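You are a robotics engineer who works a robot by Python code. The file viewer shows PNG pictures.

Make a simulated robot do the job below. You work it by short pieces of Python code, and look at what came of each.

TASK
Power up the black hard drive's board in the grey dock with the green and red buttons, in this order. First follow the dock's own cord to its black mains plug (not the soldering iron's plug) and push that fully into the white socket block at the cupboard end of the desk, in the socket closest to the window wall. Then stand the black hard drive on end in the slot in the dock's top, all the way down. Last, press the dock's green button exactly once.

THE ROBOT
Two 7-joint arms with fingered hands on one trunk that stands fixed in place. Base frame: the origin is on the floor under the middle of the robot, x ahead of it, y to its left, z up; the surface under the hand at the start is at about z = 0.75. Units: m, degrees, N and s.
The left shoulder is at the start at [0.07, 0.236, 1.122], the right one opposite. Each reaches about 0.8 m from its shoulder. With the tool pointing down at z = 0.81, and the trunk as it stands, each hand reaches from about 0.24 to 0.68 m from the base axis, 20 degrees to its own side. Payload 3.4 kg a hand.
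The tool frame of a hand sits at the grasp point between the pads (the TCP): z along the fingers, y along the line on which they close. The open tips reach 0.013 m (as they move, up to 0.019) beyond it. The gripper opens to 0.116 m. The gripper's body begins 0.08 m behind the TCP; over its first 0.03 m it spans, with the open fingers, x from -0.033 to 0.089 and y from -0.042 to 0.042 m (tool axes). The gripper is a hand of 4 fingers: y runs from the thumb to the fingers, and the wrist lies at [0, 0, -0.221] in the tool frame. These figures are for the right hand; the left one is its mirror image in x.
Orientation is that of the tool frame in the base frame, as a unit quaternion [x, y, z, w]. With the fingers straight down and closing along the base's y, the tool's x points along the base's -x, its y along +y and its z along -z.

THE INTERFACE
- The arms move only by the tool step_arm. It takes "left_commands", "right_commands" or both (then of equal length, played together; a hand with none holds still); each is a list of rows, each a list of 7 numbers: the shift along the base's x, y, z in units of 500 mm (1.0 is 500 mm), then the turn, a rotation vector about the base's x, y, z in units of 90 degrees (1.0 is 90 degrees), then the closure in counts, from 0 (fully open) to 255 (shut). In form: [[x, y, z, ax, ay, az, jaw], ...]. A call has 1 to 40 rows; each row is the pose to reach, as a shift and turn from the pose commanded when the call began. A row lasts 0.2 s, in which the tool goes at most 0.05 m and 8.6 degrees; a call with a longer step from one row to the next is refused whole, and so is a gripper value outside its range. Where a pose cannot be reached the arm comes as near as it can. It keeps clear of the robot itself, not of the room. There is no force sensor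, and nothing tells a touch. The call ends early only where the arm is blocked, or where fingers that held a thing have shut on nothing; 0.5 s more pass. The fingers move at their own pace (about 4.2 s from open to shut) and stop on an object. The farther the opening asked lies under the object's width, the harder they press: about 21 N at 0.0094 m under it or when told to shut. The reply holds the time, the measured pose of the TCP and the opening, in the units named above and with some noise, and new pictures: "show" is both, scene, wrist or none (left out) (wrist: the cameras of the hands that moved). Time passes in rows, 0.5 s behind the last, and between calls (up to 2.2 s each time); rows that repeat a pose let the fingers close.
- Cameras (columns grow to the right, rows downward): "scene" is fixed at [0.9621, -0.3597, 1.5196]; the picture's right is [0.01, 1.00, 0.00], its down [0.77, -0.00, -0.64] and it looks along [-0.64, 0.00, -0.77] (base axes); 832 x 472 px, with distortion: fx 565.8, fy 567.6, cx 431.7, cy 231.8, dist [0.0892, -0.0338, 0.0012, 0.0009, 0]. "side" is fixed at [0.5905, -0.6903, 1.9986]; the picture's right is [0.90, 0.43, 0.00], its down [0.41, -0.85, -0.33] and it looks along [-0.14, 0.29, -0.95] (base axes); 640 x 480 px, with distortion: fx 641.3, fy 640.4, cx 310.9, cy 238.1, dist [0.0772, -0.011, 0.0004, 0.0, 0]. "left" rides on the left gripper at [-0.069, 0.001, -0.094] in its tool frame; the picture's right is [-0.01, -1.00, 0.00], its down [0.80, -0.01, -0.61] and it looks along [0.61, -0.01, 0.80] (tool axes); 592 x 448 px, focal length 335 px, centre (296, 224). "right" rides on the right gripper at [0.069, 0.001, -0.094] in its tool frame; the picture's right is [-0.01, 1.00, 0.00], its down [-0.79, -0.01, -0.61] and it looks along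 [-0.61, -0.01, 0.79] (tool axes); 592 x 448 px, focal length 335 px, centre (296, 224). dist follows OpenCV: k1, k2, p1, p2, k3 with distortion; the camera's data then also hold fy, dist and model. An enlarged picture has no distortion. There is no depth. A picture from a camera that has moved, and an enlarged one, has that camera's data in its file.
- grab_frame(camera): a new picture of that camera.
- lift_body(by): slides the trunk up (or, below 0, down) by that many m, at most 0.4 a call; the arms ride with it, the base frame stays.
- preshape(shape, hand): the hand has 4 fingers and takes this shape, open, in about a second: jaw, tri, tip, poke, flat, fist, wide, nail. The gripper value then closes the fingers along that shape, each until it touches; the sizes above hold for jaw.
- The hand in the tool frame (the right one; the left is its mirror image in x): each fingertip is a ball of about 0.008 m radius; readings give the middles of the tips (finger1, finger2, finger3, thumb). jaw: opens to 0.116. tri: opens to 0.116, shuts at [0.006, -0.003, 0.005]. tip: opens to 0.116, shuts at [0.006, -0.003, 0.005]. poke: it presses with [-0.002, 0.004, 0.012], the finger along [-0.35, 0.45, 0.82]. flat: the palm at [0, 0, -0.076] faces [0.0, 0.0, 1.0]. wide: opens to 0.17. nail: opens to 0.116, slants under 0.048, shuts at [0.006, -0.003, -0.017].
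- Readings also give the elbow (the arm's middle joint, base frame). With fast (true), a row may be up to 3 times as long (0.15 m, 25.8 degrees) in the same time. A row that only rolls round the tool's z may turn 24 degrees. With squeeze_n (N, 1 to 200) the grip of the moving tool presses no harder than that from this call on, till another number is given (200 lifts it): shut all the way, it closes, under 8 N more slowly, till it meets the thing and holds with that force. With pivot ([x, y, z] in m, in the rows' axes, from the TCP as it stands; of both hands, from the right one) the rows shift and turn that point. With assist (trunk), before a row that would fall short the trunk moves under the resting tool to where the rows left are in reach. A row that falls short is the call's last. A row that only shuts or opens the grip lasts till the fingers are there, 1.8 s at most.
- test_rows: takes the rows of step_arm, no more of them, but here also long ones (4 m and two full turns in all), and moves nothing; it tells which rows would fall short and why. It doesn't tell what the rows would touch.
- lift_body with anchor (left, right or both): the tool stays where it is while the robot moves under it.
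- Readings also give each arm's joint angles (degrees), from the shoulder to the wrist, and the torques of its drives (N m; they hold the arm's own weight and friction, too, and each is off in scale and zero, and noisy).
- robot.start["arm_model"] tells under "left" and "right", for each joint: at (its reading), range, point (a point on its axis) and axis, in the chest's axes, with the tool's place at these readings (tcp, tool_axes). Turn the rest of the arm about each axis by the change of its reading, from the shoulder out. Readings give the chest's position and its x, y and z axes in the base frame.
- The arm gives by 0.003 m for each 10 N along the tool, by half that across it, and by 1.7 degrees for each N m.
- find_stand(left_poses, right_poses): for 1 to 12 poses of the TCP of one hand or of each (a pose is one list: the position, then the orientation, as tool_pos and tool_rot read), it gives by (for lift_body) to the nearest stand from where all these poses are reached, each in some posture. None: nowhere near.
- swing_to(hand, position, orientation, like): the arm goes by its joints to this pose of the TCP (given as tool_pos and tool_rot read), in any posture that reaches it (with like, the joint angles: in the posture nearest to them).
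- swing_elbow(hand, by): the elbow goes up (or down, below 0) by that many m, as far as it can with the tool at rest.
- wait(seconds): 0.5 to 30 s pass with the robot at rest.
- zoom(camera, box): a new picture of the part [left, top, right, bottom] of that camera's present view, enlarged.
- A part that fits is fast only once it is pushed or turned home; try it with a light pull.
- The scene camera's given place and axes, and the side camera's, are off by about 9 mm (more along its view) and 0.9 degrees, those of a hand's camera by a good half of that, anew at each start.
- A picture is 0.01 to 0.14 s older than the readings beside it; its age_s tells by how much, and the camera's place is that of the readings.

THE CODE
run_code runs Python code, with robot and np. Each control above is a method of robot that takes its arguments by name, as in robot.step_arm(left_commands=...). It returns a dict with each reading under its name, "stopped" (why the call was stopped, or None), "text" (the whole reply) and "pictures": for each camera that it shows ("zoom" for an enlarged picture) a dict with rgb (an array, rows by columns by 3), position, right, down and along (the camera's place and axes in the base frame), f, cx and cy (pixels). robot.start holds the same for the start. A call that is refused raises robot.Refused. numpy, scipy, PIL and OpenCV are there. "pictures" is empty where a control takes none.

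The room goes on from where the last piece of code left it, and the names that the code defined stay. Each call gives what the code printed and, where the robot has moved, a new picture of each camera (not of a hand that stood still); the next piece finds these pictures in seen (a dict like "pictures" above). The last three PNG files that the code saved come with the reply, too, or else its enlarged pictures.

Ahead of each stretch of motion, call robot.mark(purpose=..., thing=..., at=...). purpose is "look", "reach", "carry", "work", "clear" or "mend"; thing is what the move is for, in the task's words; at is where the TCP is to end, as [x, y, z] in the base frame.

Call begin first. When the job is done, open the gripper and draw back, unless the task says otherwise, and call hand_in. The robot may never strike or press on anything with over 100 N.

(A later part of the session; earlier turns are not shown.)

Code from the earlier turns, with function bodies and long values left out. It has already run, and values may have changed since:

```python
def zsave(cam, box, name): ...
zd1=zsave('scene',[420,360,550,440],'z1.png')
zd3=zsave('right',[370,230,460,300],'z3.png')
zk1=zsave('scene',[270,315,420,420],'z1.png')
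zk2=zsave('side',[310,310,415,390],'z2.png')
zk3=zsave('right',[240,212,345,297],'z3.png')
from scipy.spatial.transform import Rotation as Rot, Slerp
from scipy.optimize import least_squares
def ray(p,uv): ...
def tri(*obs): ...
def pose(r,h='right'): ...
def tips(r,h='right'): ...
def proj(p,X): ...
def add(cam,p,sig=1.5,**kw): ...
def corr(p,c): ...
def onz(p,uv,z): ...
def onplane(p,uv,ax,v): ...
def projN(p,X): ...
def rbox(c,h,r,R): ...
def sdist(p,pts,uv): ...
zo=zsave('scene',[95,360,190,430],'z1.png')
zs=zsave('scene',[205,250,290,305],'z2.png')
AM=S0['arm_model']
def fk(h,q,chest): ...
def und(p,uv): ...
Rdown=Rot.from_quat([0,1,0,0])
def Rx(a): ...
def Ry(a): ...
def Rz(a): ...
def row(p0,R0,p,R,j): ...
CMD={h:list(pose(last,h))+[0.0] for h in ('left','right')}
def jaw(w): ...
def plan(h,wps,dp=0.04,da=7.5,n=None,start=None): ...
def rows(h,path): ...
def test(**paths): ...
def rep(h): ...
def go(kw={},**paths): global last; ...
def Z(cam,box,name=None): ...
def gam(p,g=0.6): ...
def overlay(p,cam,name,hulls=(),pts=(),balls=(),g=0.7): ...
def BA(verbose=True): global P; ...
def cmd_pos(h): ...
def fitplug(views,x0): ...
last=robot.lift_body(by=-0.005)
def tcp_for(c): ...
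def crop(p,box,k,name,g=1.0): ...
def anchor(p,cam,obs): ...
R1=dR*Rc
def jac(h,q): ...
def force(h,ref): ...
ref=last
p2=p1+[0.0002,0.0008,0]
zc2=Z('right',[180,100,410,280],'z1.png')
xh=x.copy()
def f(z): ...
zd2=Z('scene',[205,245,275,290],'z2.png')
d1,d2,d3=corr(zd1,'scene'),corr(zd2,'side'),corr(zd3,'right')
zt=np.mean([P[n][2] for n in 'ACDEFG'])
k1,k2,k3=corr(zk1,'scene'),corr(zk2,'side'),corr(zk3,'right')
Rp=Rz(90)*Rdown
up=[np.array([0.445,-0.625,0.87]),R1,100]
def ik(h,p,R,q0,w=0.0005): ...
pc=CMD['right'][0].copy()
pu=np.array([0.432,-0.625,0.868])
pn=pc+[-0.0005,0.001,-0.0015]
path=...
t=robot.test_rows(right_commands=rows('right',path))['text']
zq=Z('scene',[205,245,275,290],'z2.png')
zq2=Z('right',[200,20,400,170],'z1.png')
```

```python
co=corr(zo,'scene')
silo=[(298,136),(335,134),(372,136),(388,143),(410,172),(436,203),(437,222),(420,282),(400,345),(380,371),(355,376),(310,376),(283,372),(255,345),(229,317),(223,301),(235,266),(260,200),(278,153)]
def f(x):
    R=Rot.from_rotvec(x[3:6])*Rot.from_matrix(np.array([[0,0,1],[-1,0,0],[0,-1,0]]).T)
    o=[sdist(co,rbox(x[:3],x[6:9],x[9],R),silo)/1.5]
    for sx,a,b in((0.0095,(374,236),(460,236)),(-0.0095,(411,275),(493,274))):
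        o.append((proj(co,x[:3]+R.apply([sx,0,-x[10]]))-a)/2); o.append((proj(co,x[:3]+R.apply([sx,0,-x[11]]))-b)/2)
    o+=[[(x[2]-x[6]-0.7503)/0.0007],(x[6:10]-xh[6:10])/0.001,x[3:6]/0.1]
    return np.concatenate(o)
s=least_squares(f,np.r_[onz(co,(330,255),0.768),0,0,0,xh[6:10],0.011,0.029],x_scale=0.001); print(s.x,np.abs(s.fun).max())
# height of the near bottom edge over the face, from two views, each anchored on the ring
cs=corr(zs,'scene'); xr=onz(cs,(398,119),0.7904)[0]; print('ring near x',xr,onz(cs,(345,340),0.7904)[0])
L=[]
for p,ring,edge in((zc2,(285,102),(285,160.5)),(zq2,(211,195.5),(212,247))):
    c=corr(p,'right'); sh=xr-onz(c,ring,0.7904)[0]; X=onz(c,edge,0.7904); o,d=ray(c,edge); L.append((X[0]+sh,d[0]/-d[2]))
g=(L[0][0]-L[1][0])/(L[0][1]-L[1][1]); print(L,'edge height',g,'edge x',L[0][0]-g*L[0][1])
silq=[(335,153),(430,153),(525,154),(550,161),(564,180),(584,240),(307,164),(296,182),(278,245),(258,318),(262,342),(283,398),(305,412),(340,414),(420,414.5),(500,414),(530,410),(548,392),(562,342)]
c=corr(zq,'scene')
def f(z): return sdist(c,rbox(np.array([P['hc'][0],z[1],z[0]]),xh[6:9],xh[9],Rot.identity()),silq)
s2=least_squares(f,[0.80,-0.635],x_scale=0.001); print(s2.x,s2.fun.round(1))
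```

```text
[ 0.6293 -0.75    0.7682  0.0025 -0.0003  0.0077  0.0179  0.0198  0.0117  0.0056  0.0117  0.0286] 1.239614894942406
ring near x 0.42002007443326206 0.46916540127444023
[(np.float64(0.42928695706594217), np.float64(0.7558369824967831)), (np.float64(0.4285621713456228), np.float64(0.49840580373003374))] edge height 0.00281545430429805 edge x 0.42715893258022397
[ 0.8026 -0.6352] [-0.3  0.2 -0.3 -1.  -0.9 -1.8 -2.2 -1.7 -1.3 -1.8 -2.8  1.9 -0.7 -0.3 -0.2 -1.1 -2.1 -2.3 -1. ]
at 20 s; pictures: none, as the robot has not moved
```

```python
DR=np.array([0.6298,-0.2712,0.755])
pd=np.array([DR[0],DR[1]+0.012,0.7503+0.0133])
robot.mark(purpose='reach',thing="the black hard drive",at=pd.tolist())
best=None
for vx,vy,vz in ((0.42,-0.42,0.85),(0.40,-0.42,0.85),(0.38,-0.42,0.85),(0.36,-0.42,0.86)):
    path=plan('right',[(np.array([vx,vy,vz]),Rz(40)*Rdown,jaw(0.078)),(pd+[-0.04,-0.015,0.06],Rz(86)*Rdown,jaw(0.086)),(pd+[0,0,0.03],Rp,jaw(0.086))],dp=0.038)
    t=robot.test_rows(right_commands=rows('right',path+[[pd,Rp,jaw(0.086)]]))['text']; print(vx,len(path),t.split('\n')[0])
    if 'every row' in t and best is None: best=path
```

```text
0.42 16 right hand would fall short: row 14, 15, 16, 17 (row 14: joint 1, 2 at its end (1 is at the shoulder); short by 0.019 m and 3.0 degrees; another posture of the arm reaches the last pose; with assist the robot looks for a place from which the rows are in reach)
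0.4 16 right hand would fall short: row 14, 15, 16, 17 (row 14: joint 1, 2 at its end (1 is at the shoulder); short by 0.018 m and 3.0 degrees; another posture of the arm reaches the last pose; with assist the robot looks for a place from which the rows are in reach)
0.38 16 right hand would fall short: row 14, 15, 16, 17 (row 14: joint 1, 2 at its end (1 is at the shoulder); short by 0.017 m and 2.0 degrees; another posture of the arm reaches the last pose; with assist the robot looks for a place from which the rows are in reach)
0.36 17 right hand would fall short: row 15, 16, 17, 18 (row 15: joint 1, 2 at its end (1 is at the shoulder); short by 0.018 m and 2.0 degrees; another posture of the arm reaches the last pose; with assist the robot looks for a place from which the rows are in reach)
at 20 s; pictures: scene, side
```

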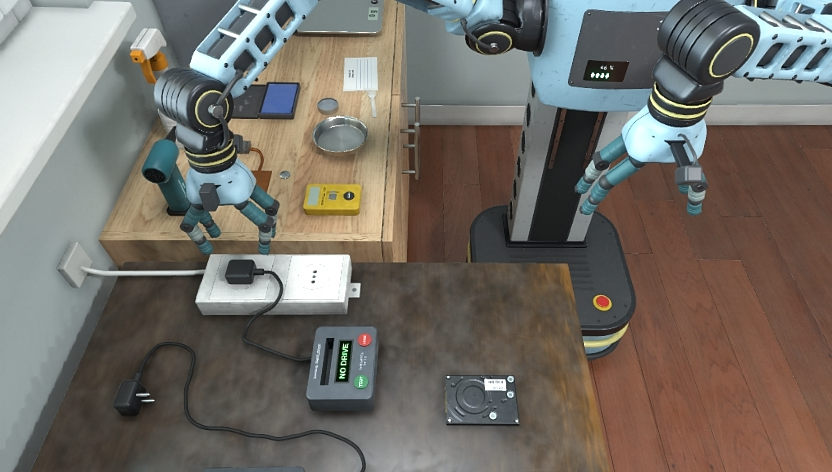

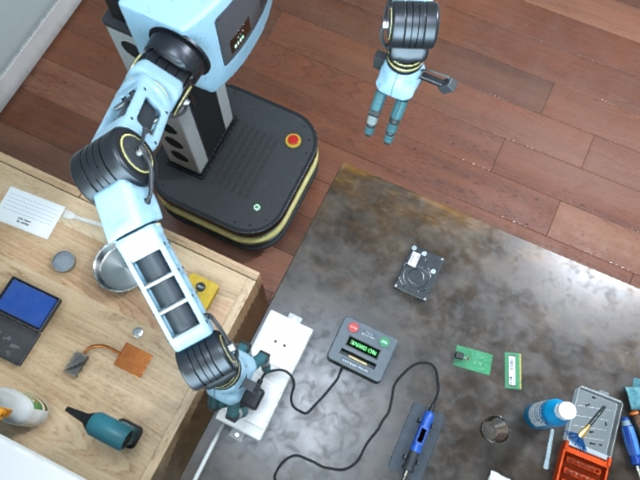

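```python
qa=np.array(last['right_joint angles']); ch=np.array(last['chest position'])
qb=ik('right',pd+[0,0,0.09],Rp,np.array([105,22,-120,40,-60,85,10.]))[0]; print(qb)
for u in np.linspace(0,1,9):
    p,R,pts=fk('right',qa+(qb-qa)*u,ch); print(p,R.apply([0,0,1]),pts[3])
good=[]
for v in ((0.36,-0.42,0.82),(0.40,-0.38,0.82),(0.37,-0.36,0.84),(0.37,-0.36,0.81),(0.34,-0.40,0.84),(0.34,-0.36,0.84),(0.33,-0.42,0.82)):
    path=plan('right',[(np.array([(0.432+v[0])/2-0.015,-0.52,0.865]),Rz(15)*Rdown,jaw(0.07)),(np.array(v),Rz(45)*Rdown,jaw(0.078)),(pd+[-0.06,-0.02,0.05],Rz(84)*Rdown,jaw(0.086)),(pd+[0,0,0.03],Rp,jaw(0.086))],dp=0.038)
    t=robot.test_rows(right_commands=rows('right',path+[[pd,Rp,jaw(0.086)]]))['text']; print(v,len(path),t.split('\n')[0][:150])
    if 'every row' in t: good.append((v,path))
```

```text
[ 106.5   20.3 -121.1   39.3  -60.8   86.9   13.9]
[ 0.4295 -0.6245  0.8713] [ 0.1636  0.0211 -0.9863] [ 0.1596 -0.4491  1.1667]
[ 0.3567 -0.6732  0.8314] [ 0.2245  0.1229 -0.9667] [ 0.1048 -0.487   1.1258]
[ 0.3236 -0.6605  0.7532] [ 0.2513  0.2854 -0.9249] [ 0.0807 -0.5077  1.0639]
[ 0.34   -0.5989  0.6773] [ 0.2272  0.4646 -0.8559] [ 0.0933 -0.5105  1.0001]
[ 0.3917 -0.51    0.6338] [ 0.1357  0.6015 -0.7872] [ 0.138  -0.4957  0.9536]
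[ 0.4568 -0.4176  0.6329] [-0.0036  0.6403 -0.7681] [ 0.2011 -0.4653  0.9381]
[ 0.521  -0.3409  0.671 ] [-0.1231  0.5465 -0.8283] [ 0.2645 -0.4217  0.9583]
[ 0.5796 -0.2893  0.7437] [-0.1371  0.3207 -0.9372] [ 0.3108 -0.3685  1.0091]
[ 0.6285 -0.2603  0.8539] [-0.0001  0.0004 -1.    ] [ 0.3276 -0.309   1.0778]
(0.36, -0.42, 0.82) 18 right hand would fall short: row 16, 17, 18, 19 (row 16: joint 1, 2 at its end (1 is at the shoulder); short by 0.014 m and 1.0 degrees; another postu
(0.4, -0.38, 0.82) 16 right hand would fall short: row 14, 15, 16, 17 (row 14: joint 1, 2 at its end (1 is at the shoulder); short by 0.013 m and 1.0 degrees; another postu
(0.37, -0.36, 0.84) 17 right hand would fall short: row 15, 16, 17, 18 (row 15: joint 1, 2 at its end (1 is at the shoulder); short by 0.014 m and 1.0 degrees; another postu
(0.37, -0.36, 0.81) 17 right hand would fall short: row 15, 16, 17, 18 (row 15: joint 1, 2 at its end (1 is at the shoulder); short by 0.013 m and 1.0 degrees; another postu
(0.34, -0.4, 0.84) 18 right hand would fall short: row 16, 17, 18, 19 (row 16: joint 1, 2 at its end (1 is at the shoulder); short by 0.014 m and 1.0 degrees; another postu
(0.34, -0.36, 0.84) 18 right hand would fall short: row 16, 17, 18, 19 (row 16: joint 1, 2 at its end (1 is at the shoulder); short by 0.014 m and 1.0 degrees; another postu
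(0.33, -0.42, 0.82) 19 right hand would fall short: row 17, 18, 19, 20 (row 17: joint 1, 2 at its end (1 is at the shoulder); short by 0.014 m and 1.0 degrees; another postu
at 20 s; pictures: scene, side
```

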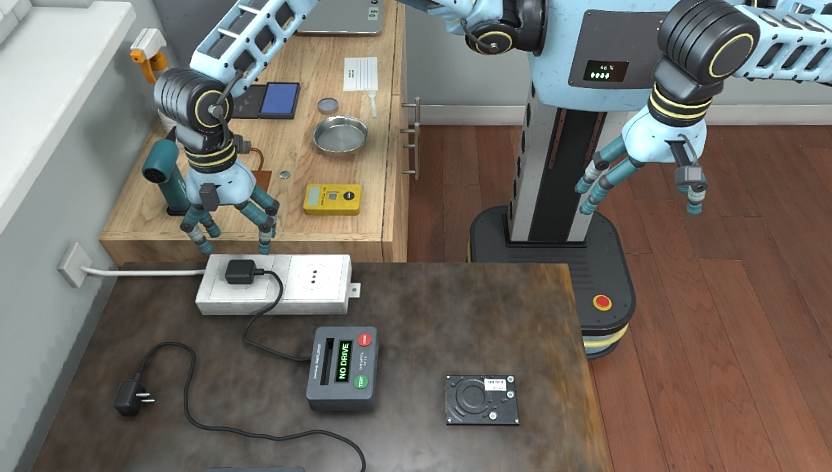

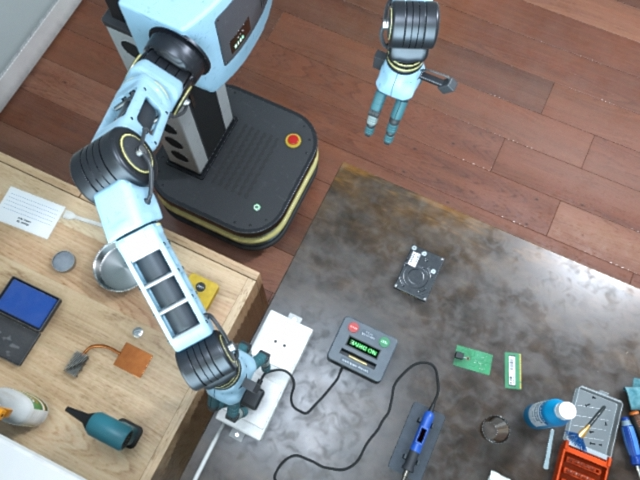

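```python
def lin(h,wps,dp=0.048,da=8.4):
    W=[CMD[h]]+[list(w) for w in wps]; out=[]
    for a,b in zip(W,W[1:]):
        n=int(np.ceil(max(np.linalg.norm(b[0]-a[0])/dp,np.degrees((b[1]*a[1].inv()).magnitude())/da,1)))
        sl=Slerp([0,1],Rot.concatenate([a[1],b[1]]))
        out+=[[a[0]+(b[0]-a[0])*u,sl(u),a[2]+(b[2]-a[2])*u] for u in np.arange(1,n+1)/n]
    return out
def ok(**paths):
    t=robot.test_rows(**{h+'_commands':rows(h,p) for h,p in paths.items()})['text']
    return ('every row' in t), '|'.join(l[:170] for l in t.split('\n') if 'fingertips' not in l)
J=jaw(0.086)
for v in ((0.36,-0.42,0.86),(0.36,-0.42,0.82),(0.37,-0.47,0.85),(0.34,-0.42,0.85)):
    W=[[np.array(v),Rz(45)*Rdown,J],[pd+[0,0,0.046],Rp,J],[pd,Rp,J]]
    print(v,'long',ok(right=W))
    for dp in (0.048,0.03,0.018):
        p=lin('right',W,dp=dp)
        if len(p)<=40: print('   ',dp,len(p),ok(right=p))
```

```text
(0.36, -0.42, 0.86) long (False, 'right hand would fall short: row 2, 3 (row 2: joint 1, 2 at its end (1 is at the shoulder); short by 0.05 m and 6.0 degrees; another posture of the arm reaches the last p')
    0.048 14 (True, 'every row is in reach')
    0.03 21 (True, 'every row is in reach')
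    0.018 34 (True, 'every row is in reach')
(0.36, -0.42, 0.82) long (False, 'right hand would fall short: row 2, 3 (row 2: joint 1, 2 at its end (1 is at the shoulder); short by 0.05 m and 7.0 degrees; another posture of the arm reaches the last p')
    0.048 14 (True, 'every row is in reach')
    0.03 21 (True, 'every row is in reach')
    0.018 34 (True, 'every row is in reach')
(0.37, -0.47, 0.85) long (False, 'right hand would fall short: row 2, 3 (row 2: joint 1, 2 at its end (1 is at the shoulder); short by 0.052 m and 6.0 degrees; another posture of the arm reaches the last ')
    0.048 15 (True, 'every row is in reach')
    0.03 20 (True, 'every row is in reach')
    0.018 32 (True, 'every row is in reach')
(0.34, -0.42, 0.85) long (False, 'right hand would fall short: row 2, 3 (row 2: joint 1, 2 at its end (1 is at the shoulder); short by 0.05 m and 6.0 degrees; another posture of the arm reaches the last p')
    0.048 14 (True, 'every row is in reach')
    0.03 22 (True, 'every row is in reach')
    0.018 35 (True, 'every row is in reach')
at 20 s; pictures: scene, side
```

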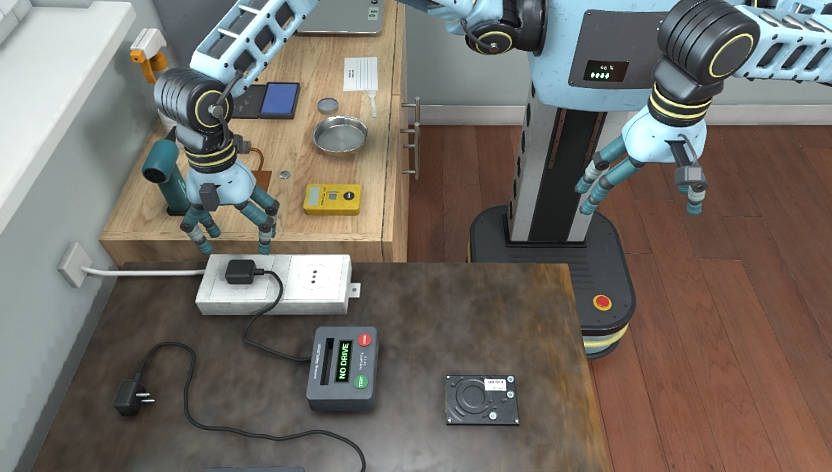

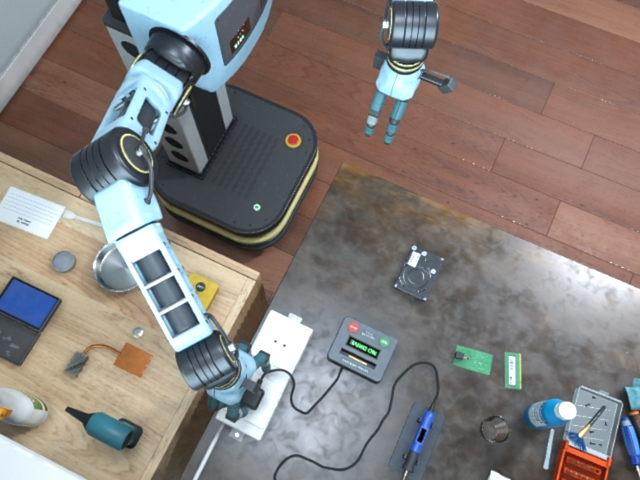

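```python
def smooth(h,path,k=2):
    W=[CMD[h]]+path
    for _ in range(k):
        W=[W[0]]+[[0.25*a[0]+0.5*b[0]+0.25*c[0],Rot.concatenate([a[1],b[1],c[1]]).mean([1,2,1]),b[2]] for a,b,c in zip(W,W[1:],W[2:])]+[W[-1]]
    return W[1:]
chosen=None
for v in ((0.42,-0.44,0.855),(0.39,-0.44,0.855),(0.37,-0.47,0.855),(0.36,-0.42,0.86),(0.34,-0.42,0.85)):
    for k in (4,1,0):
        p=smooth('right',lin('right',[[np.array(v),Rz(45)*Rdown,jaw(0.078)],[pd+[0,0,0.04],Rp,J]],dp=0.036),k)
        o=ok(right=p); o2=ok(right=p+[[pd,Rp,J]]); print(v,k,len(p),o[0],o2[0])
        if o[0] and o2[0] and chosen is None: chosen=p
    if chosen: break
if chosen:
    robot.mark(purpose='reach',thing="the black hard drive",at=pd.tolist())
    go(right=chosen)
```

```text
(0.42, -0.44, 0.855) 4 14 False False
(0.42, -0.44, 0.855) 1 14 False False
(0.42, -0.44, 0.855) 0 14 False False
(0.39, -0.44, 0.855) 4 15 False False
(0.39, -0.44, 0.855) 1 15 False False
(0.39, -0.44, 0.855) 0 15 False False
(0.37, -0.47, 0.855) 4 16 False False
(0.37, -0.47, 0.855) 1 16 False False
(0.37, -0.47, 0.855) 0 16 False False
(0.36, -0.42, 0.86) 4 16 False False
(0.36, -0.42, 0.86) 1 16 False False
(0.36, -0.42, 0.86) 0 16 False False
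(0.34, -0.42, 0.85) 4 17 False False
(0.34, -0.42, 0.85) 1 17 False False
(0.34, -0.42, 0.85) 0 17 False False
at 20 s; pictures: scene, side
```

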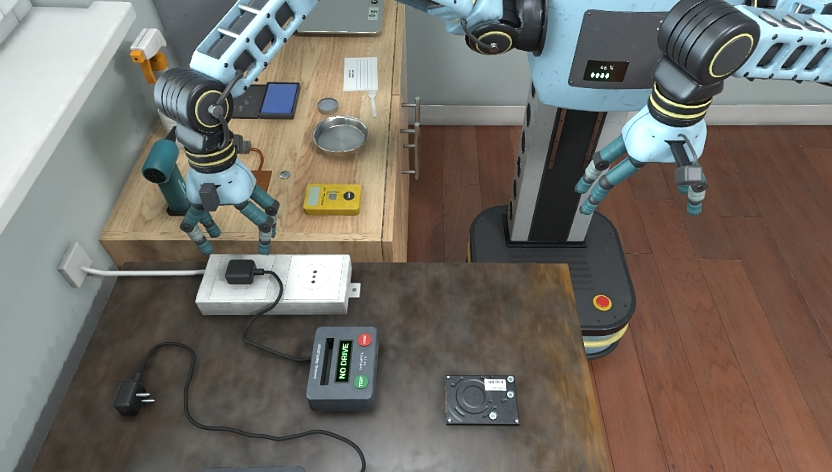

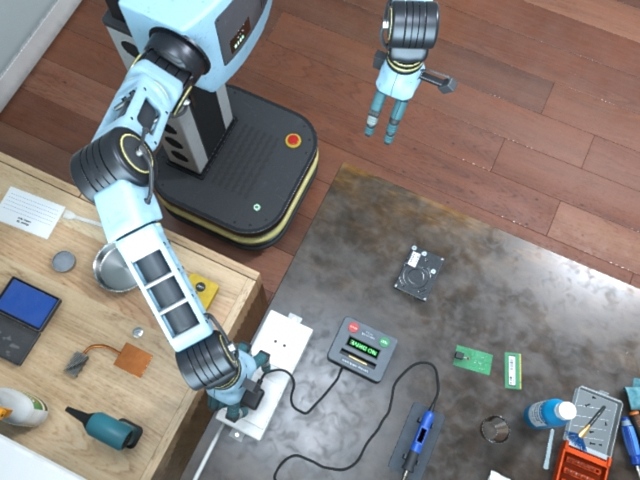

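```python
res=[]
for v in ((0.46,-0.44,0.855),(0.42,-0.44,0.855),(0.39,-0.44,0.855),(0.36,-0.42,0.86)):
  for hz in (0.046,0.04):
    for k in (4,0):
        p=smooth('right',lin('right',[[np.array(v),Rz(45)*Rdown,J],[pd+[0,0,hz],Rp,J]],dp=0.036),k)
        o=ok(right=p); o2=ok(right=p+[[pd,Rp,J]]); print(v,hz,k,len(p),o[0],o2[0])
        res.append((o[0],o2[0],v,hz,k,p))
```

```text
(0.46, -0.44, 0.855) 0.046 4 14 False False
(0.46, -0.44, 0.855) 0.046 0 14 False False
(0.46, -0.44, 0.855) 0.04 4 14 False False
(0.46, -0.44, 0.855) 0.04 0 14 False False
(0.42, -0.44, 0.855) 0.046 4 14 False False
(0.42, -0.44, 0.855) 0.046 0 14 False False
(0.42, -0.44, 0.855) 0.04 4 14 False False
(0.42, -0.44, 0.855) 0.04 0 14 False False
(0.39, -0.44, 0.855) 0.046 4 15 True True
(0.39, -0.44, 0.855) 0.046 0 15 True True
(0.39, -0.44, 0.855) 0.04 4 15 True True
(0.39, -0.44, 0.855) 0.04 0 15 True True
(0.36, -0.42, 0.86) 0.046 4 16 True True
(0.36, -0.42, 0.86) 0.046 0 16 True True
(0.36, -0.42, 0.86) 0.04 4 16 True True
(0.36, -0.42, 0.86) 0.04 0 16 True True
at 20 s; pictures: scene, side
```

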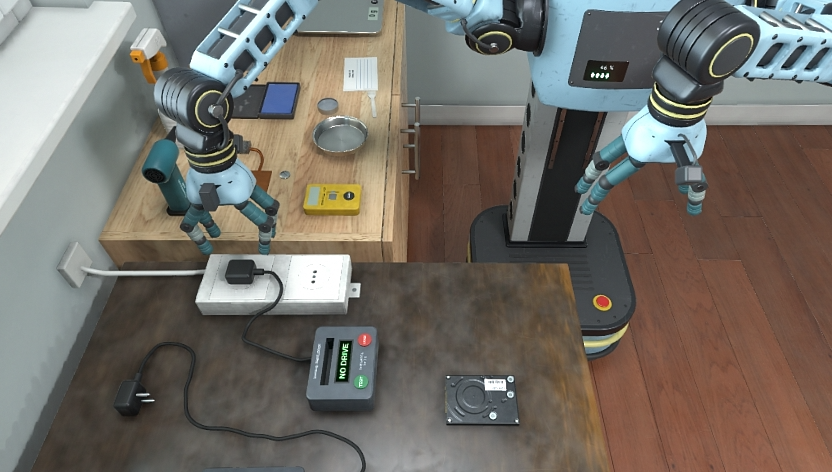

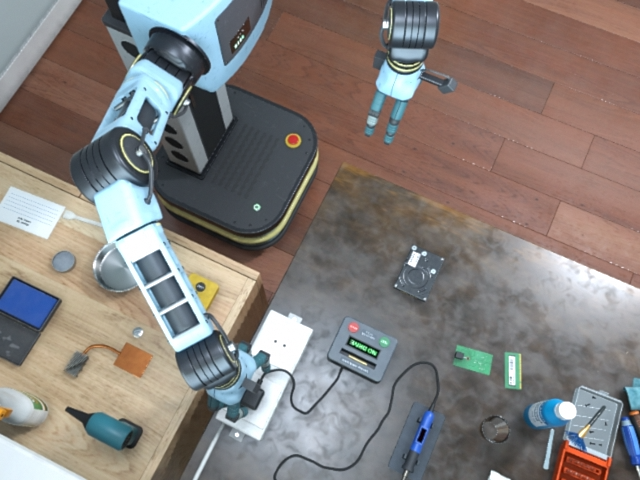

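```python
p=[r for r in res if r[0] and r[1] and r[3]==0.04 and r[4]==4][0][5]
robot.mark(purpose='reach',thing="the black hard drive",at=pd.tolist())
go(right=p)
zr=Z('right',[130,0,462,251],'z1.png'); zsn=Z('scene',[420,340,560,440],'z2.png'); zsd=Z('side',[365,215,485,305],'z3.png')
```

```text
t 25.8 rows [15] stopped None
right pos [ 0.6302 -0.2586  0.8042] err mm [0.4 0.6 0.6] rot err [ 0.   -0.16 -0.  ] w 0.086
  tips [[0.0188, 0.0515, 0.0046], [-0.0195, 0.0507, 0.005], [-0.0191, -0.051, 0.0046], [0.0192, -0.0503, 0.0051]]
  q [87.7, 25.2, -81.0, 44.2, -97.4, 93.8, 18.7] tau [10.51, 0.15, 3.15, 1.21, -0.04, 0.0, 0.02] elbow [0.3302, -0.3254, 1.0106] chest [0.0041, -0.0017, 1.0162]
at 26 s; pictures: scene, right, side, z1.png, z2.png, z3.png
```

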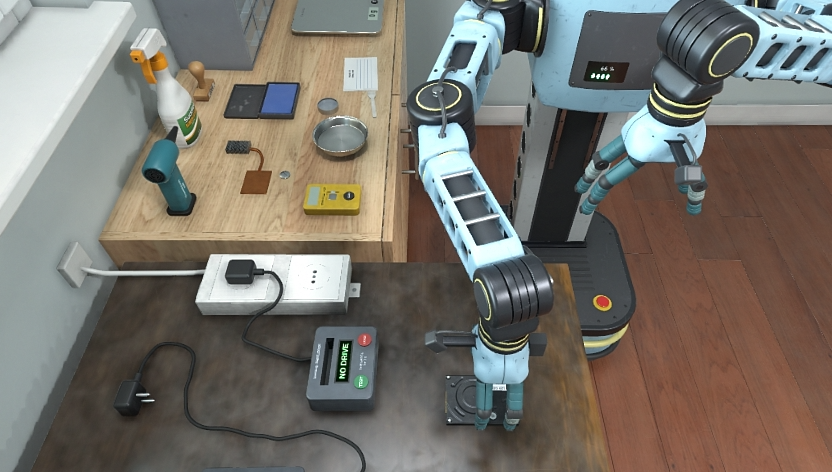

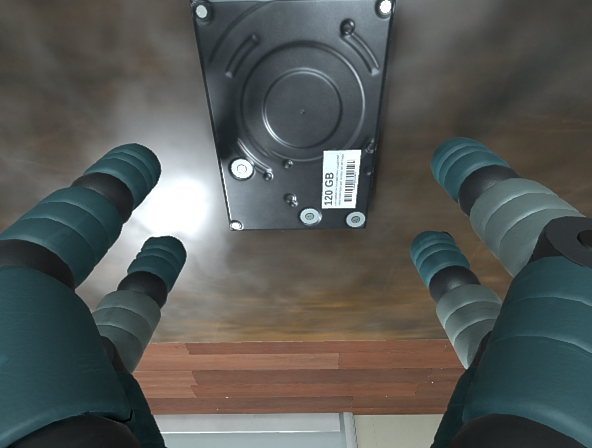

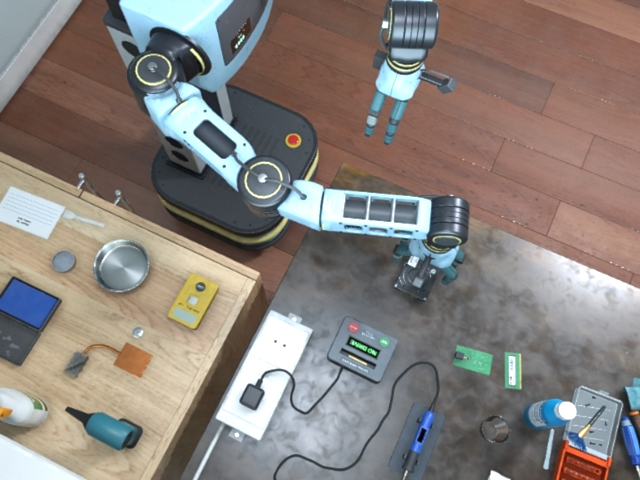

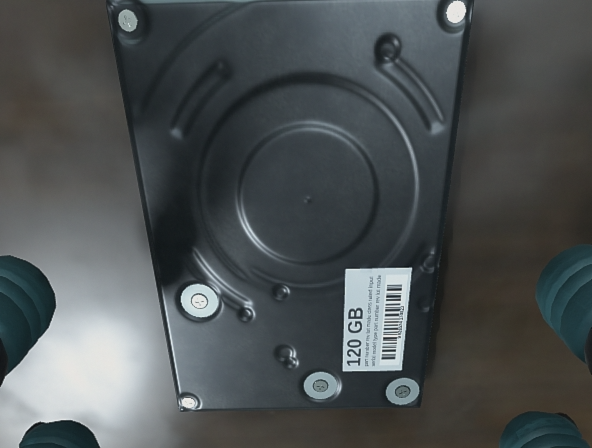

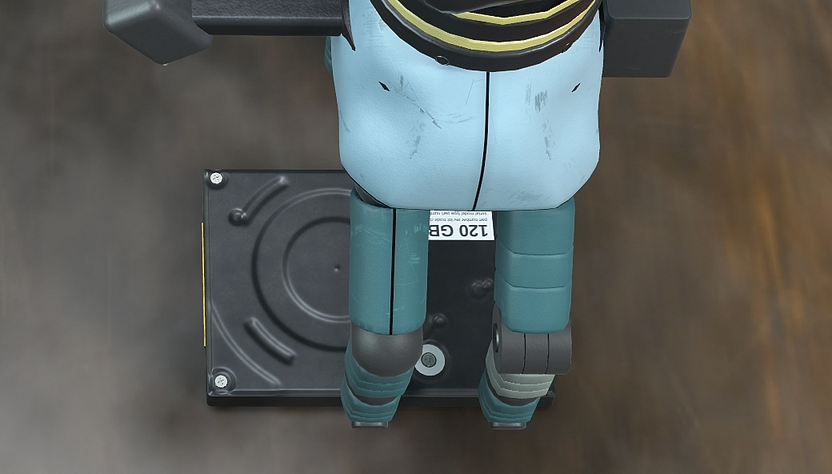

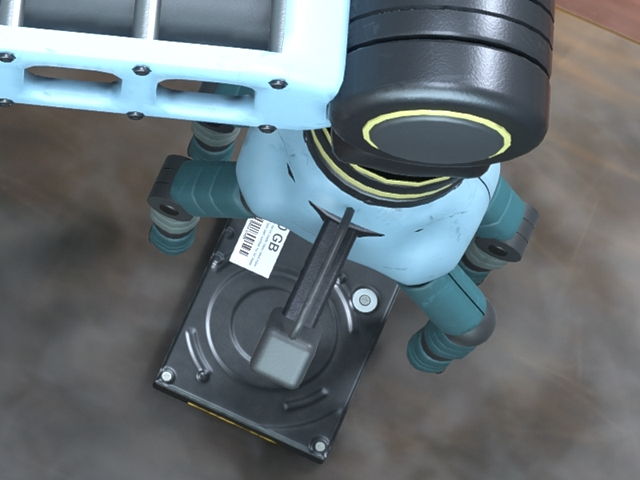

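```python
add('right',zr,1.5,A=(455.5,12),F=(127.5,20),D=(199.5,301),E=(188,402.5),C=(320,386),B=(402,391),G=(307.5,200))
BA(False)
for n in ['A','B','C','D','E','F','G','s00','s11','green','hc']: print(n,P[n])
zt=np.mean([P[n][2] for n in 'ACDEFG']); d1=corr(zd1,'scene')
Cn=np.array([onz(d1,u,zt) for u in [(181,94),(592,94),(619,376),(184,375)]]); print(Cn,Cn.mean(0))
cr=corr(zr,'right'); print([onz(cr,u,zt) for u in [(107,2),(178,410),(421,406),(475,2)]])
print('table z',onplane(d1,(400,390),0,Cn[2:,0].mean()))
def frame(z,x):
    z=np.array(z,float);x=np.array(x,float); return Rot.from_matrix(np.stack([x,np.cross(z,x),z],1))
sn=lambda a:np.sin(np.radians(a)); cs_=lambda a:np.cos(np.radians(a))
# grasps in the drive's frame (w,l,n)
G1=(np.array([0,0.012,0.0085]),frame([0,0,-1],[0,-1,0]))
def G2f(b,w=-0.004,l=0.030):
    R=frame([sn(b),-cs_(b),0],[-cs_(b),-sn(b),0]); return (np.array([w,l,0])-R.apply([0,0,0.005]),R)
def GLf(g,w=-0.003,l=-0.028):
    R=frame([sn(g),cs_(g),0],[cs_(g),-sn(g),0]); return (np.array([w,l,0])-R.apply([0,0,0.005]),R)
def at(D,G,back=0.,j=0.):
    R=D[1]*G[1]; return [D[0]+D[1].apply(G[0])-R.apply([0,0,back]),R,j]
qr=np.array(last['right_joint angles']); ql=np.array(last['left_joint angles'])
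for c in ([0.50,-0.22,0.90],[0.52,-0.25,0.88],[0.50,-0.22,0.95]):
  for yaw in (0,-25):
    for tilt in (25,35):
        D=(np.array(c),Rz(yaw)*Ry(tilt)*Rx(90))
        print(c,yaw,tilt)
        a=ik('right',*at(D,G1)[:2],qr); print('   R1',a); print('   R2',ik('right',*at(D,G2f(15))[:2],a[0])); print('   L ',ik('left',*at(D,GLf(45))[:2],ql))
```

```text
cost 20.7 116 {'scene': array([ 0.0077, -0.0003, -0.0035,  0.006 ,  0.0094, -0.0099]), 'side': array([-0.0016, -0.0063, -0.0051, -0.0005,  0.0009,  0.0005]), 'right': array([-0.0004, -0.0018,  0.003 ,  0.0008, -0.0053,  0.0087])}
[]
A [ 0.5983 -0.3166  0.7599]
B [ 0.6006 -0.2271  0.7592]
C [ 0.6237 -0.2296  0.7596]
D [ 0.654  -0.2566  0.7596]
E [ 0.6609 -0.2248  0.7598]
F [ 0.6606 -0.3166  0.7597]
G [ 0.6266 -0.2816  0.76  ]
s00 [ 0.5537 -0.4927  0.7925]
s11 [ 0.6255 -0.4814  0.7923]
green [ 0.6214 -0.4373  0.7944]
hc [ 0.4448 -0.635   0.7903]
[[ 0.5956 -0.3201  0.7598]
 [ 0.5954 -0.221   0.7598]
 [ 0.6646 -0.2216  0.7598]
 [ 0.6645 -0.3208  0.7598]] [ 0.63   -0.2709  0.7598]
[array([ 0.6644, -0.3187,  0.7598]), array([ 0.6649, -0.2214,  0.7598]), array([ 0.5956, -0.2214,  0.7598]), array([ 0.5956, -0.3172,  0.7598])]
table z [ 0.6646 -0.2709  0.7511]
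[0.5, -0.22, 0.9] 0 25
   R1 (array([ 51.1,  60.6, -52.4,  74. , -17.6,  82.4,  22.4]), 0.0, array([ 0.2014, -0.4632,  0.9332]))
   R2 (array([102.1,  36.8, -84. ,  73.5, -77.6, 113.1, 130.2]), 0.0, array([ 0.3007, -0.3771,  1.0687]))
   L  (array([ 104. ,  -22. , -120. ,   91.8, -163. ,   96.9,   33.1]), 6.236, array([0.3112, 0.1106, 1.0617]))
[0.5, -0.22, 0.9] 0 35
   R1 (array([ 53. ,  60.7, -55.2,  73.3, -16.3,  82.3,  31.5]), 0.0, array([ 0.2035, -0.4632,  0.9366]))
   R2 (array([ 109.8,   27.4, -103.2,   56.6,  -63.1,  114. ,  120.8]), 0.0, array([ 0.3132, -0.3372,  1.0969]))
   L  (array([ 100.4,  -22. , -116.3,   89.8, -163. ,   96.6,   29.6]), 4.058, array([0.3129, 0.1098, 1.0481]))
[0.5, -0.22, 0.9] -25 25
   R1 (array([ 65.3,  83.9, -82.2, 103.5,   8.7,  46.8,   3.3]), 0.0, array([ 0.1243, -0.5049,  0.9958]))
   R2 (array([ 134.7,   29.4, -138.6,   75.3,  -39.7,   88.4,  140.2]), 0.0, array([ 0.2617, -0.3538,  1.175 ]))
   L  (array([ 115.7,  -22. , -126.1,   99.2, -163. ,   84.7,   47. ]), 6.002, array([0.2987, 0.1121, 1.1072]))
[0.5, -0.22, 0.9] -25 35
   R1 (array([ 65.4,  83.5, -82.3, 102.9,   8.6,  47. ,  13.3]), 0.0, array([ 0.1258, -0.5046,  0.9952]))
   R2 (array([ 124.9,   27. , -133.4,   60.6,  -36.7,   99.7,  135.6]), 0.0, array([ 0.2895, -0.3416,  1.1449]))
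   L  (array([ 114.7,  -22. , -125.6,   98.7, -163. ,   82.5,   45.5]), 3.404, array([0.3001, 0.112 , 1.1035]))
[0.52, -0.25, 0.88] 0 25
   R1 (array([ 50.2,  52.5, -44.7,  58.9, -25.7,  92.5,  22.8]), 0.0, array([ 0.2237, -0.4408,  0.9151]))
   R2 (array([ 97.1,  36.9, -79.8,  67.8, -84.4, 114. , 123.3]), 0.0, array([ 0.3037, -0.3777,  1.0506]))
   L  (array([ 101.8,  -22. , -119.6,   86.6, -163. ,   88.9,   30.7]), 7.613, array([0.3127, 0.1105, 1.0523]))
[0.52, -0.25, 0.88] 0 35
   R1 (array([ 51.7,  52.6, -47.3,  58. , -24.3,  92.5,  31.8]), 0.0, array([ 0.2259, -0.4406,  0.9183]))
   R2 (array([ 106.6,   26. , -103.8,   47.9,  -67.1,  114. ,  112.7]), 0.0, array([ 0.3197, -0.331 ,  1.0836]))
   L  (array([  98.4,  -22. , -116.2,   84.7, -163. ,   88.4,   27.6]), 5.331, array([0.3139, 0.1097, 1.0395]))
[0.52, -0.25, 0.88] -25 25
   R1 (array([ 57.8,  79.6, -75.4,  92.8,   6.3,  53.5,   4. ]), 0.0, array([ 0.1391, -0.5001,  0.9816]))
   R2 (array([ 122.7,   35.6, -124.1,   69.2,  -53.2,   94.1,  140.1]), 0.0, array([ 0.2778, -0.3761,  1.1304]))
   L  (array([ 111.1,  -22. , -125. ,   91.7, -163. ,   77. ,   41.8]), 7.33, array([0.305 , 0.1118, 1.0892]))
[0.52, -0.25, 0.88] -25 35
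   R1 (array([ 58.3,  79.2, -75.9,  92.2,   6.3,  53.7,  13.9]), 0.0, array([ 0.1408, -0.4996,  0.9811]))
   R2 (array([ 116.7,   28.2, -126.2,   51.5,  -44.7,  103.3,  131.5]), 0.0, array([ 0.3032, -0.3449,  1.1143]))
   L  (array([ 109.5,  -22. , -124.1,   90.6, -163. ,   75. ,   39.7]), 4.722, array([0.3067, 0.1116, 1.0831]))
[0.5, -0.22, 0.95] 0 25
   R1 (array([ 57.3,  63.1, -53.7,  77. , -15.7,  81.1,  28. ]), 0.0, array([ 0.201 , -0.4696,  0.9526]))
   R2 (array([113.5,  33.5, -93.9,  67.1, -69. , 114. , 127.1]), 0.0, array([ 0.2948, -0.3633,  1.1117]))
   L  (array([ 108.4,  -22. , -117.1,   92.2, -163. ,   98.1,   30.8]), 4.785, array([0.3063, 0.1099, 1.0812]))
[0.5, -0.22, 0.95] 0 35
   R1 (array([ 59.1,  63.2, -56.4,  76.4, -14.6,  81.1,  37.1]), 0.0, array([ 0.2027, -0.4695,  0.9558]))
   R2 (array([ 122.2,   20.2, -123.2,   48.9,  -46.5,  114. ,  113.5]), 0.0, array([ 0.3031, -0.3082,  1.144 ]))
   L  (array([ 104.2,  -22. , -112.5,   90. , -163. ,   98.2,   26.4]), 2.954, array([0.3096, 0.1091, 1.0656]))
[0.5, -0.22, 0.95] -25 25
   R1 (array([ 73.8,  86.2, -82.8, 106.2,   4.8,  45.4,  13.2]), 0.0, array([ 0.116 , -0.5071,  1.0068]))
   R2 (array([ 135.4,   28.7, -133.3,   69. ,  -40.5,   96.8,  140.5]), 0.0, array([ 0.2598, -0.3492,  1.1805]))
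   L  (array([ 121.3,  -22. , -124.7,  100.2, -163. ,   85.4,   48. ]), 4.4, array([0.2882, 0.1117, 1.1297]))
[0.5, -0.22, 0.95] -25 35
   R1 (array([ 73.6,  85.9, -82.8, 105.7,   4.8,  45.7,  23.1]), 0.0, array([ 0.1174, -0.5068,  1.0063]))
   R2 (array([ 126.5,   24.7, -130.2,   53.5,  -36.7,  107.6,  135.6]), 0.0, array([ 0.2887, -0.3307,  1.1544]))
   L  (array([ 120.3,  -22. , -124.1,   99.7, -163. ,   83.1,   46.7]), 1.84, array([0.29  , 0.1116, 1.126 ]))
at 26 s; pictures: none, as the robot has not moved
```

```python
CH=np.array([0.003,-0.002,1.0164]); lo,hi=np.array(AM['right']['range']).T
SLOT=np.array([0.5896,-0.48705,0.7924])
Dins=(SLOT+[0,0,0.058],Rx(90))
qins=ik('right',*at(Dins,G2f(15))[:2],np.array([110,50,-110,50,-50,80,80.])); print(qins)
def design(g,x0):
    def f(x):
        D=(x[:3],Rot.from_rotvec(x[3:6])*Rx(90)); Q=x[6:].reshape(3,7); o=[]
        for h,G,q in (('right',G1,Q[0]),('right',G2f(15),Q[1]),('left',GLf(g),Q[2])):
            p,R,_=at(D,G); pp,RR,_=fk(h,q,CH); o+=[(pp-p)*3000,(RR*R.inv()).as_rotvec()*600,np.maximum(0,lo+12-q)*.5,np.maximum(0,q-hi+12)*.5]
        w=np.array([1,1,.7,1,.5,.5,.4])*0.03
        o+=[(Q[0]-qr)*w,(Q[1]-Q[0])*w,(qins[0]-Q[1])*w,(Q[2]-ql)*w,[max(0,0.88-x[2])*300,(x[2]-0.88)*10]]
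        return np.concatenate(o)
    s=least_squares(f,x0,x_scale=np.r_[[0.01]*3,[0.05]*3,[3]*21],max_nfev=60); x=s.x
    D=(x[:3],Rot.from_rotvec(x[3:6])*Rx(90))
    print(g,round(s.cost,1),x[:3],Rot.from_rotvec(x[3:6]).as_euler('ZYX',degrees=True)); print(x[6:].reshape(3,7).round(0))
    print('  dirs',[at(D,G)[1].apply([0,0,1]).round(2) for G in (G1,G2f(15),GLf(g))])
    return x
x0=np.r_[0.52,-0.15,0.92,(Rz(-25)*Ry(35)).as_rotvec(),65,83,-82,100,8,47,13,125,27,-133,60,-37,100,135,110,-10,-110,90,-150,80,40]
for g in (35,45,55): xs=design(g,x0)
```

```text
(array([ 118.1,   57.8, -120.6,   60.5,  -74. ,   76.8,   89. ]), 0.0, array([ 0.2244, -0.4543,  1.0819]))
35 9.9 [ 0.4725 -0.0963  0.9368] [44.6867 14.0702 79.2179]
[[  55.   30.  -92.   71.   55.  103.   -5.]
 [  94.   34. -104.   52.   -6.  103.   91.]
 [ 122.  -11. -121.  122. -152.  103.  -24.]]
  dirs [array([0.04, 0.3 , 0.95]), array([-0.52,  0.82, -0.24]), array([ 0.99, -0.15,  0.01])]
45 9.1 [ 0.5041 -0.0887  0.9379] [39.2682 14.0029 72.9427]
[[  54.   25.  -84.   59.   48.  101.   -1.]
 [  95.   30.  -99.   45.  -13.  102.   93.]
 [ 119.  -11. -123.  115. -152.  103.  -22.]]
  dirs [array([-0.01,  0.37,  0.93]), array([-0.44,  0.83, -0.34]), array([ 1.  , -0.06,  0.03])]
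55 8.3 [ 0.5301 -0.0766  0.9319] [31.4763 18.0537 58.9391]
[[  56.   24.  -79.   51.   36.   95.    1.]
 [  99.   26.  -98.   43.  -25.   99.  100.]
 [ 115.  -11. -125.  108. -152.  103.  -10.]]
  dirs [array([-0.04,  0.58,  0.81]), array([-0.35,  0.75, -0.55]), array([1.  , 0.04, 0.03])]
at 26 s; pictures: none, as the robot has not moved
```

```python
def design(g,x0,flip=False,b=15):
    GL=GLf(g); GL=(GL[0],GL[1]*Rz(180)) if flip else GL
    def f(x):
        D=(x[:3],Rot.from_rotvec(x[3:6])*Rx(90)); Q=x[6:].reshape(3,7); o=[]
        for h,G,q in (('right',G1,Q[0]),('right',G2f(b),Q[1]),('left',GL,Q[2])):
            p,R,_=at(D,G); pp,RR,pts=fk(h,q,CH); o+=[(pp-p)*3000,(RR*R.inv()).as_rotvec()*600,np.maximum(0,lo+12-q)*.5,np.maximum(0,q-hi+12)*.5,[max(0,0.86-pts[5][2])*300]]
        w=np.array([1,1,.7,1,.5,.5,.4])*0.03
        o+=[(Q[0]-qr)*w,(Q[1]-Q[0])*w,(qins[0]-Q[1])*w,(Q[2]-ql)*w,[max(0,0.88-x[2])*300,(x[2]-0.88)*10],x[3:6]*1.5]
        return np.concatenate(o)
    s=least_squares(f,x0,x_scale=np.r_[[0.01]*3,[0.05]*3,[3]*21],max_nfev=60); x=s.x
    D=(x[:3],Rot.from_rotvec(x[3:6])*Rx(90))
    print(g,flip,round(s.cost,1),x[:3],Rot.from_rotvec(x[3:6]).as_euler('ZXY',degrees=True)); print(x[6:].reshape(3,7).round(0))
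    print('  dirs',[at(D,G)[1].apply([0,0,1]).round(2) for G in (G1,G2f(b),GL)])
    return x
for g in (45,55,65): xs=design(g,x0)
x1=x0.copy(); x1[-7:]=[50,0,-50,80,-50,20,-20]
for g in (45,55): xs=design(g,x1)
```

```text
45 False 11.4 [ 0.5167 -0.0685  1.0278] [15.4405 49.6146 21.5621]
[[  67.   32.  -81.   65.   36.   87.    1.]
 [ 111.   23.  -96.   43.  -27.  103.  105.]
 [ 133.  -12. -127.  116. -152.  103.   -1.]]
  dirs [array([-0.17,  0.62,  0.76]), array([-0.31,  0.7 , -0.64]), array([ 0.97, -0.05,  0.26])]
55 False 9.7 [ 0.5391 -0.0627  0.9928] [10.2424 38.024  22.0439]
[[  69.   32.  -82.   59.   27.   85.    2.]
 [ 112.   19.  -99.   41.  -36.  100.  109.]
 [ 124.  -12. -127.  109. -152.  103.    8.]]
  dirs [array([-0.14,  0.78,  0.62]), array([-0.23,  0.58, -0.78]), array([0.98, 0.04, 0.18])]
65 False 8.1 [ 0.5608 -0.0511  0.9575] [10.9468 27.8922 18.527 ]
[[  66.   24.  -70.   44.    6.   88.    7.]
 [ 109.   14.  -95.   40.  -50.   99.  111.]
 [ 115.  -12. -127.  101. -152.  103.   15.]]
  dirs [array([-0.17,  0.87,  0.47]), array([-0.15,  0.45, -0.88]), array([0.99, 0.14, 0.1 ])]
45 False 16.8 [ 0.6235 -0.2364  0.9732] [-46.801   32.0453  32.1644]
[[  75.   63.  -98.   86.   65.   57.  -36.]
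 [ 119.   35. -121.   43.  -31.   86.  137.]
 [  53.   -3.  -56.   68. -152.    2. -110.]]
  dirs [array([0.62, 0.58, 0.53]), array([ 0.17,  0.56, -0.81]), array([ 0.58, -0.79,  0.19])]
55 False 15.7 [ 0.6112 -0.2648  1.0318] [-57.5723  50.3834  48.4425]
[[  80.   60. -104.   86.   83.   74.  -37.]
 [ 117.   47. -113.   44.  -19.   87.  130.]
 [  91.   -0.  -84.   73. -152.   30.  -79.]]
  dirs [array([0.54, 0.34, 0.77]), array([ 0.25,  0.81, -0.53]), array([ 0.67, -0.72, -0.15])]
at 26 s; pictures: none, as the robot has not moved
```

```python
G1=(np.array([0,0.018,0.0085]),frame([0,0,-1],[0,-1,0]))
D0=(np.array([0.6301,-0.2710,0.7551]),Rot.identity())
cands=[]
for c,yaw,lean,tilt,g in [((0.55,-0.20,0.92),-35,0,35,50),((0.55,-0.20,0.92),-45,0,40,50),((0.57,-0.20,0.92),-40,10,40,50),((0.55,-0.15,0.92),-30,10,40,50),((0.55,-0.12,0.93),-15,15,40,50),((0.55,-0.12,0.93),0,20,40,55),((0.54,-0.18,0.90),-35,10,45,55),((0.54,-0.22,0.90),-45,10,45,55)]:
    D=(np.array(c),Rz(yaw)*Rx(lean)*Ry(tilt)*Rx(90)); GL=GLf(g,-0.006,-0.027); G2=G2f(15)
    a=ik('right',*at(D,G1)[:2],qr); b=ik('right',*at(D,G2)[:2],np.array([120,30,-125,50,-40,95,130.])); l=ik('left',*at(D,GL)[:2],ql)
    print(c,yaw,lean,tilt,g); print('   ',a[:2],b[:2],l[:2])
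    L0=[CMD['left'][0],CMD['left'][1],150]
    Rr=[at(D0,G1,0.05,J),at(D,G1,0,J),at(D,G1,0,J),at(D,G1,0.04,J),at(D,G2,0.05,J),at(D,G2,0,J),at(D,G2,0,J),at(Dins,G2,0,J)]
    Ll=[L0,at(D,GL,0.07,150)]+[at(D,GL,0,150)]*4+[at(D,GL,0.07,150)]*2
    print('   ',ok(right=Rr,left=Ll))
```

```text
(0.55, -0.2, 0.92) -35 0 35 50
    (array([ 50. ,  77.7, -59.7, 104.8,   1.5,  30.2,  21.8]), 0.0) (array([ 113.6,   14.2, -126.3,   29.3,  -38.4,  110.2,  138.2]), 0.0) (array([ 126.7,  -22. , -134.4,   98.5, -163. ,   66.9,   58.3]), 2.356)
    (False, "left hand would fall short: row 2, 3, 4, 5, 6, 7, 8 (row 2: the arm would meet the robot's body; short by 0.016 m and 14.0 degrees; another posture of the arm reaches the|right hand would fall short: row 5 (row 5: joint 6 at its end (1 is at the shoulder); short by 0.006 m and 8.0 degrees; another posture of the arm reaches the last pose; ")
(0.55, -0.2, 0.92) -45 0 40 50
    (array([  11.8,   13.1,   18. ,  114.5, -100.2,   66.1,   83.9]), 0.0) (array([ 110.9,   14.9, -124.9,   24.4,  -34.9,  112.3,  145.7]), 0.0) (array([   9.9,  -22. ,  -32.1,   99.7, -163. ,   33.1, -117.3]), 0.244)
    (False, 'left hand would fall short: row 2, 3, 4, 5, 6, 7, 8 (row 2: joint 5 at its end (1 is at the shoulder); short by 0.022 m and 20.0 degrees; another posture of the arm reach|right hand would fall short: row 5 (row 5: joint 6 at its end (1 is at the shoulder); short by 0.007 m and 9.0 degrees; another posture of the arm reaches the last pose; ')
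(0.57, -0.2, 0.92) -40 10 40 50
    (array([ 12. ,  25.4,   8.5, 101.9, -72.6,  52.3,  65.7]), 0.0) (array([ 108.6,   15.4, -122. ,   19.6,  -34. ,  110. ,  135.4]), 0.0) (array([ 130.5,  -22. , -137.6,   96.2, -163. ,   55.9,   51.2]), 3.209)
    (False, 'left hand would fall short: row 2, 3, 4, 5, 6, 7, 8 (row 2: joint 5 at its end (1 is at the shoulder); short by 0.02 m and 18.0 degrees; another posture of the arm reache|right hand would fall short: row 5 (row 5: joint 6 at its end (1 is at the shoulder); short by 0.007 m and 9.0 degrees; another posture of the arm reaches the last pose; ')
(0.55, -0.15, 0.92) -30 10 40 50
    (array([ 14.8,  34. ,  -3.8, 101. , -58.6,  49.3,  59.9]), 0.0) (array([ 111.6,   14.4, -121.3,   30.8,  -33. ,  107.1,  135. ]), 0.0) (array([ 133.6,  -22. , -140.2,  107.4, -163. ,   69. ,   58.3]), 1.195)
    (False, "left hand would fall short: row 2, 3, 4, 5, 6, 7, 8 (row 2: the arm would meet the robot's body; short by 0.006 m and 6.0 degrees; another posture of the arm reaches the |right hand would fall short: row 5 (row 5: joint 6 at its end (1 is at the shoulder); short by 0.005 m and 7.0 degrees; another posture of the arm reaches the last pose; ")
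(0.55, -0.12, 0.93) -15 15 40 50
    (array([ 30.9,  38.6, -22.9,  85.2, -34.5,  58.5,  45. ]), 0.0) (array([ 109.7,    1.3, -146. ,   13.9,   -8.2,  114. ,  115.3]), 0.454) (array([ 118.4,  -10. , -128.7,  107.4, -163. ,   84.8,   31.8]), 0.0)
    (False, 'right hand would fall short: row 5, 6, 7 (row 5: joint 6 at its end (1 is at the shoulder); short by 0.011 m and 15.0 degrees; another posture of the arm reaches the last')
(0.55, -0.12, 0.93) 0 20 40 55
    (array([ 45.3,  32.1, -32.9,  61.9, -25.8,  80.3,  40.6]), 0.0) (array([ 110.4,    1.7, -146. ,   16.6,   -8.2,  114. ,  100.5]), 1.343) (array([ 113.4,  -17.3, -120.4,   94.6, -146.3,   94.6,   17.2]), 0.0)
    (False, 'right hand would fall short: row 2, 5, 6, 7, 8 (row 2: the arm is stretched; short by 0.124 m and 77.0 degrees; another posture of the arm reaches the last pose; with ass')
(0.54, -0.18, 0.9) -35 10 45 55
    (array([  7.4,  25.4,   7.8, 103.8, -67.9,  54.9,  66.4]), 0.0) (array([ 110.2,   21.4, -122.1,   36. ,  -31.1,  106. ,  136.5]), 0.0) (array([ 134.7,  -22. , -138.7,  105.3, -163. ,   56.6,   56.3]), 0.481)
    (False, "left hand would fall short: row 3, 4, 5, 6, 7 (row 3: the arm would meet the robot's body; short by 0.069 m and 1.0 degrees; another posture of the arm reaches the last p|right hand would fall short: row 5 (row 5: joint 6 at its end (1 is at the shoulder); short by 0.005 m and 6.0 degrees; another posture of the arm reaches the last pose; ")
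(0.54, -0.22, 0.9) -45 10 45 55
    (array([ 55.7,  82.2, -79.4, 109.5,  48.6,  34.2, -17.7]), 0.0) (array([ 114.2,   31.1, -124.6,   45.3,  -30.7,  100.5,  143.1]), 0.0) (array([ 132.5,  -22. , -135.9,   98.1, -163. ,   47.4,   49.6]), 2.235)
    (False, 'left hand would fall short: row 2, 3, 4, 5, 6, 7, 8 (row 2: joint 5 at its end (1 is at the shoulder); short by 0.014 m and 10.0 degrees; another posture of the arm reach|right hand would fall short: row 5, 6, 7 (row 5: joint 1, 2 at its end (1 is at the shoulder); short by 0.006 m and 7.0 degrees; another posture of the arm reaches the la')
at 26 s; pictures: scene, side
```

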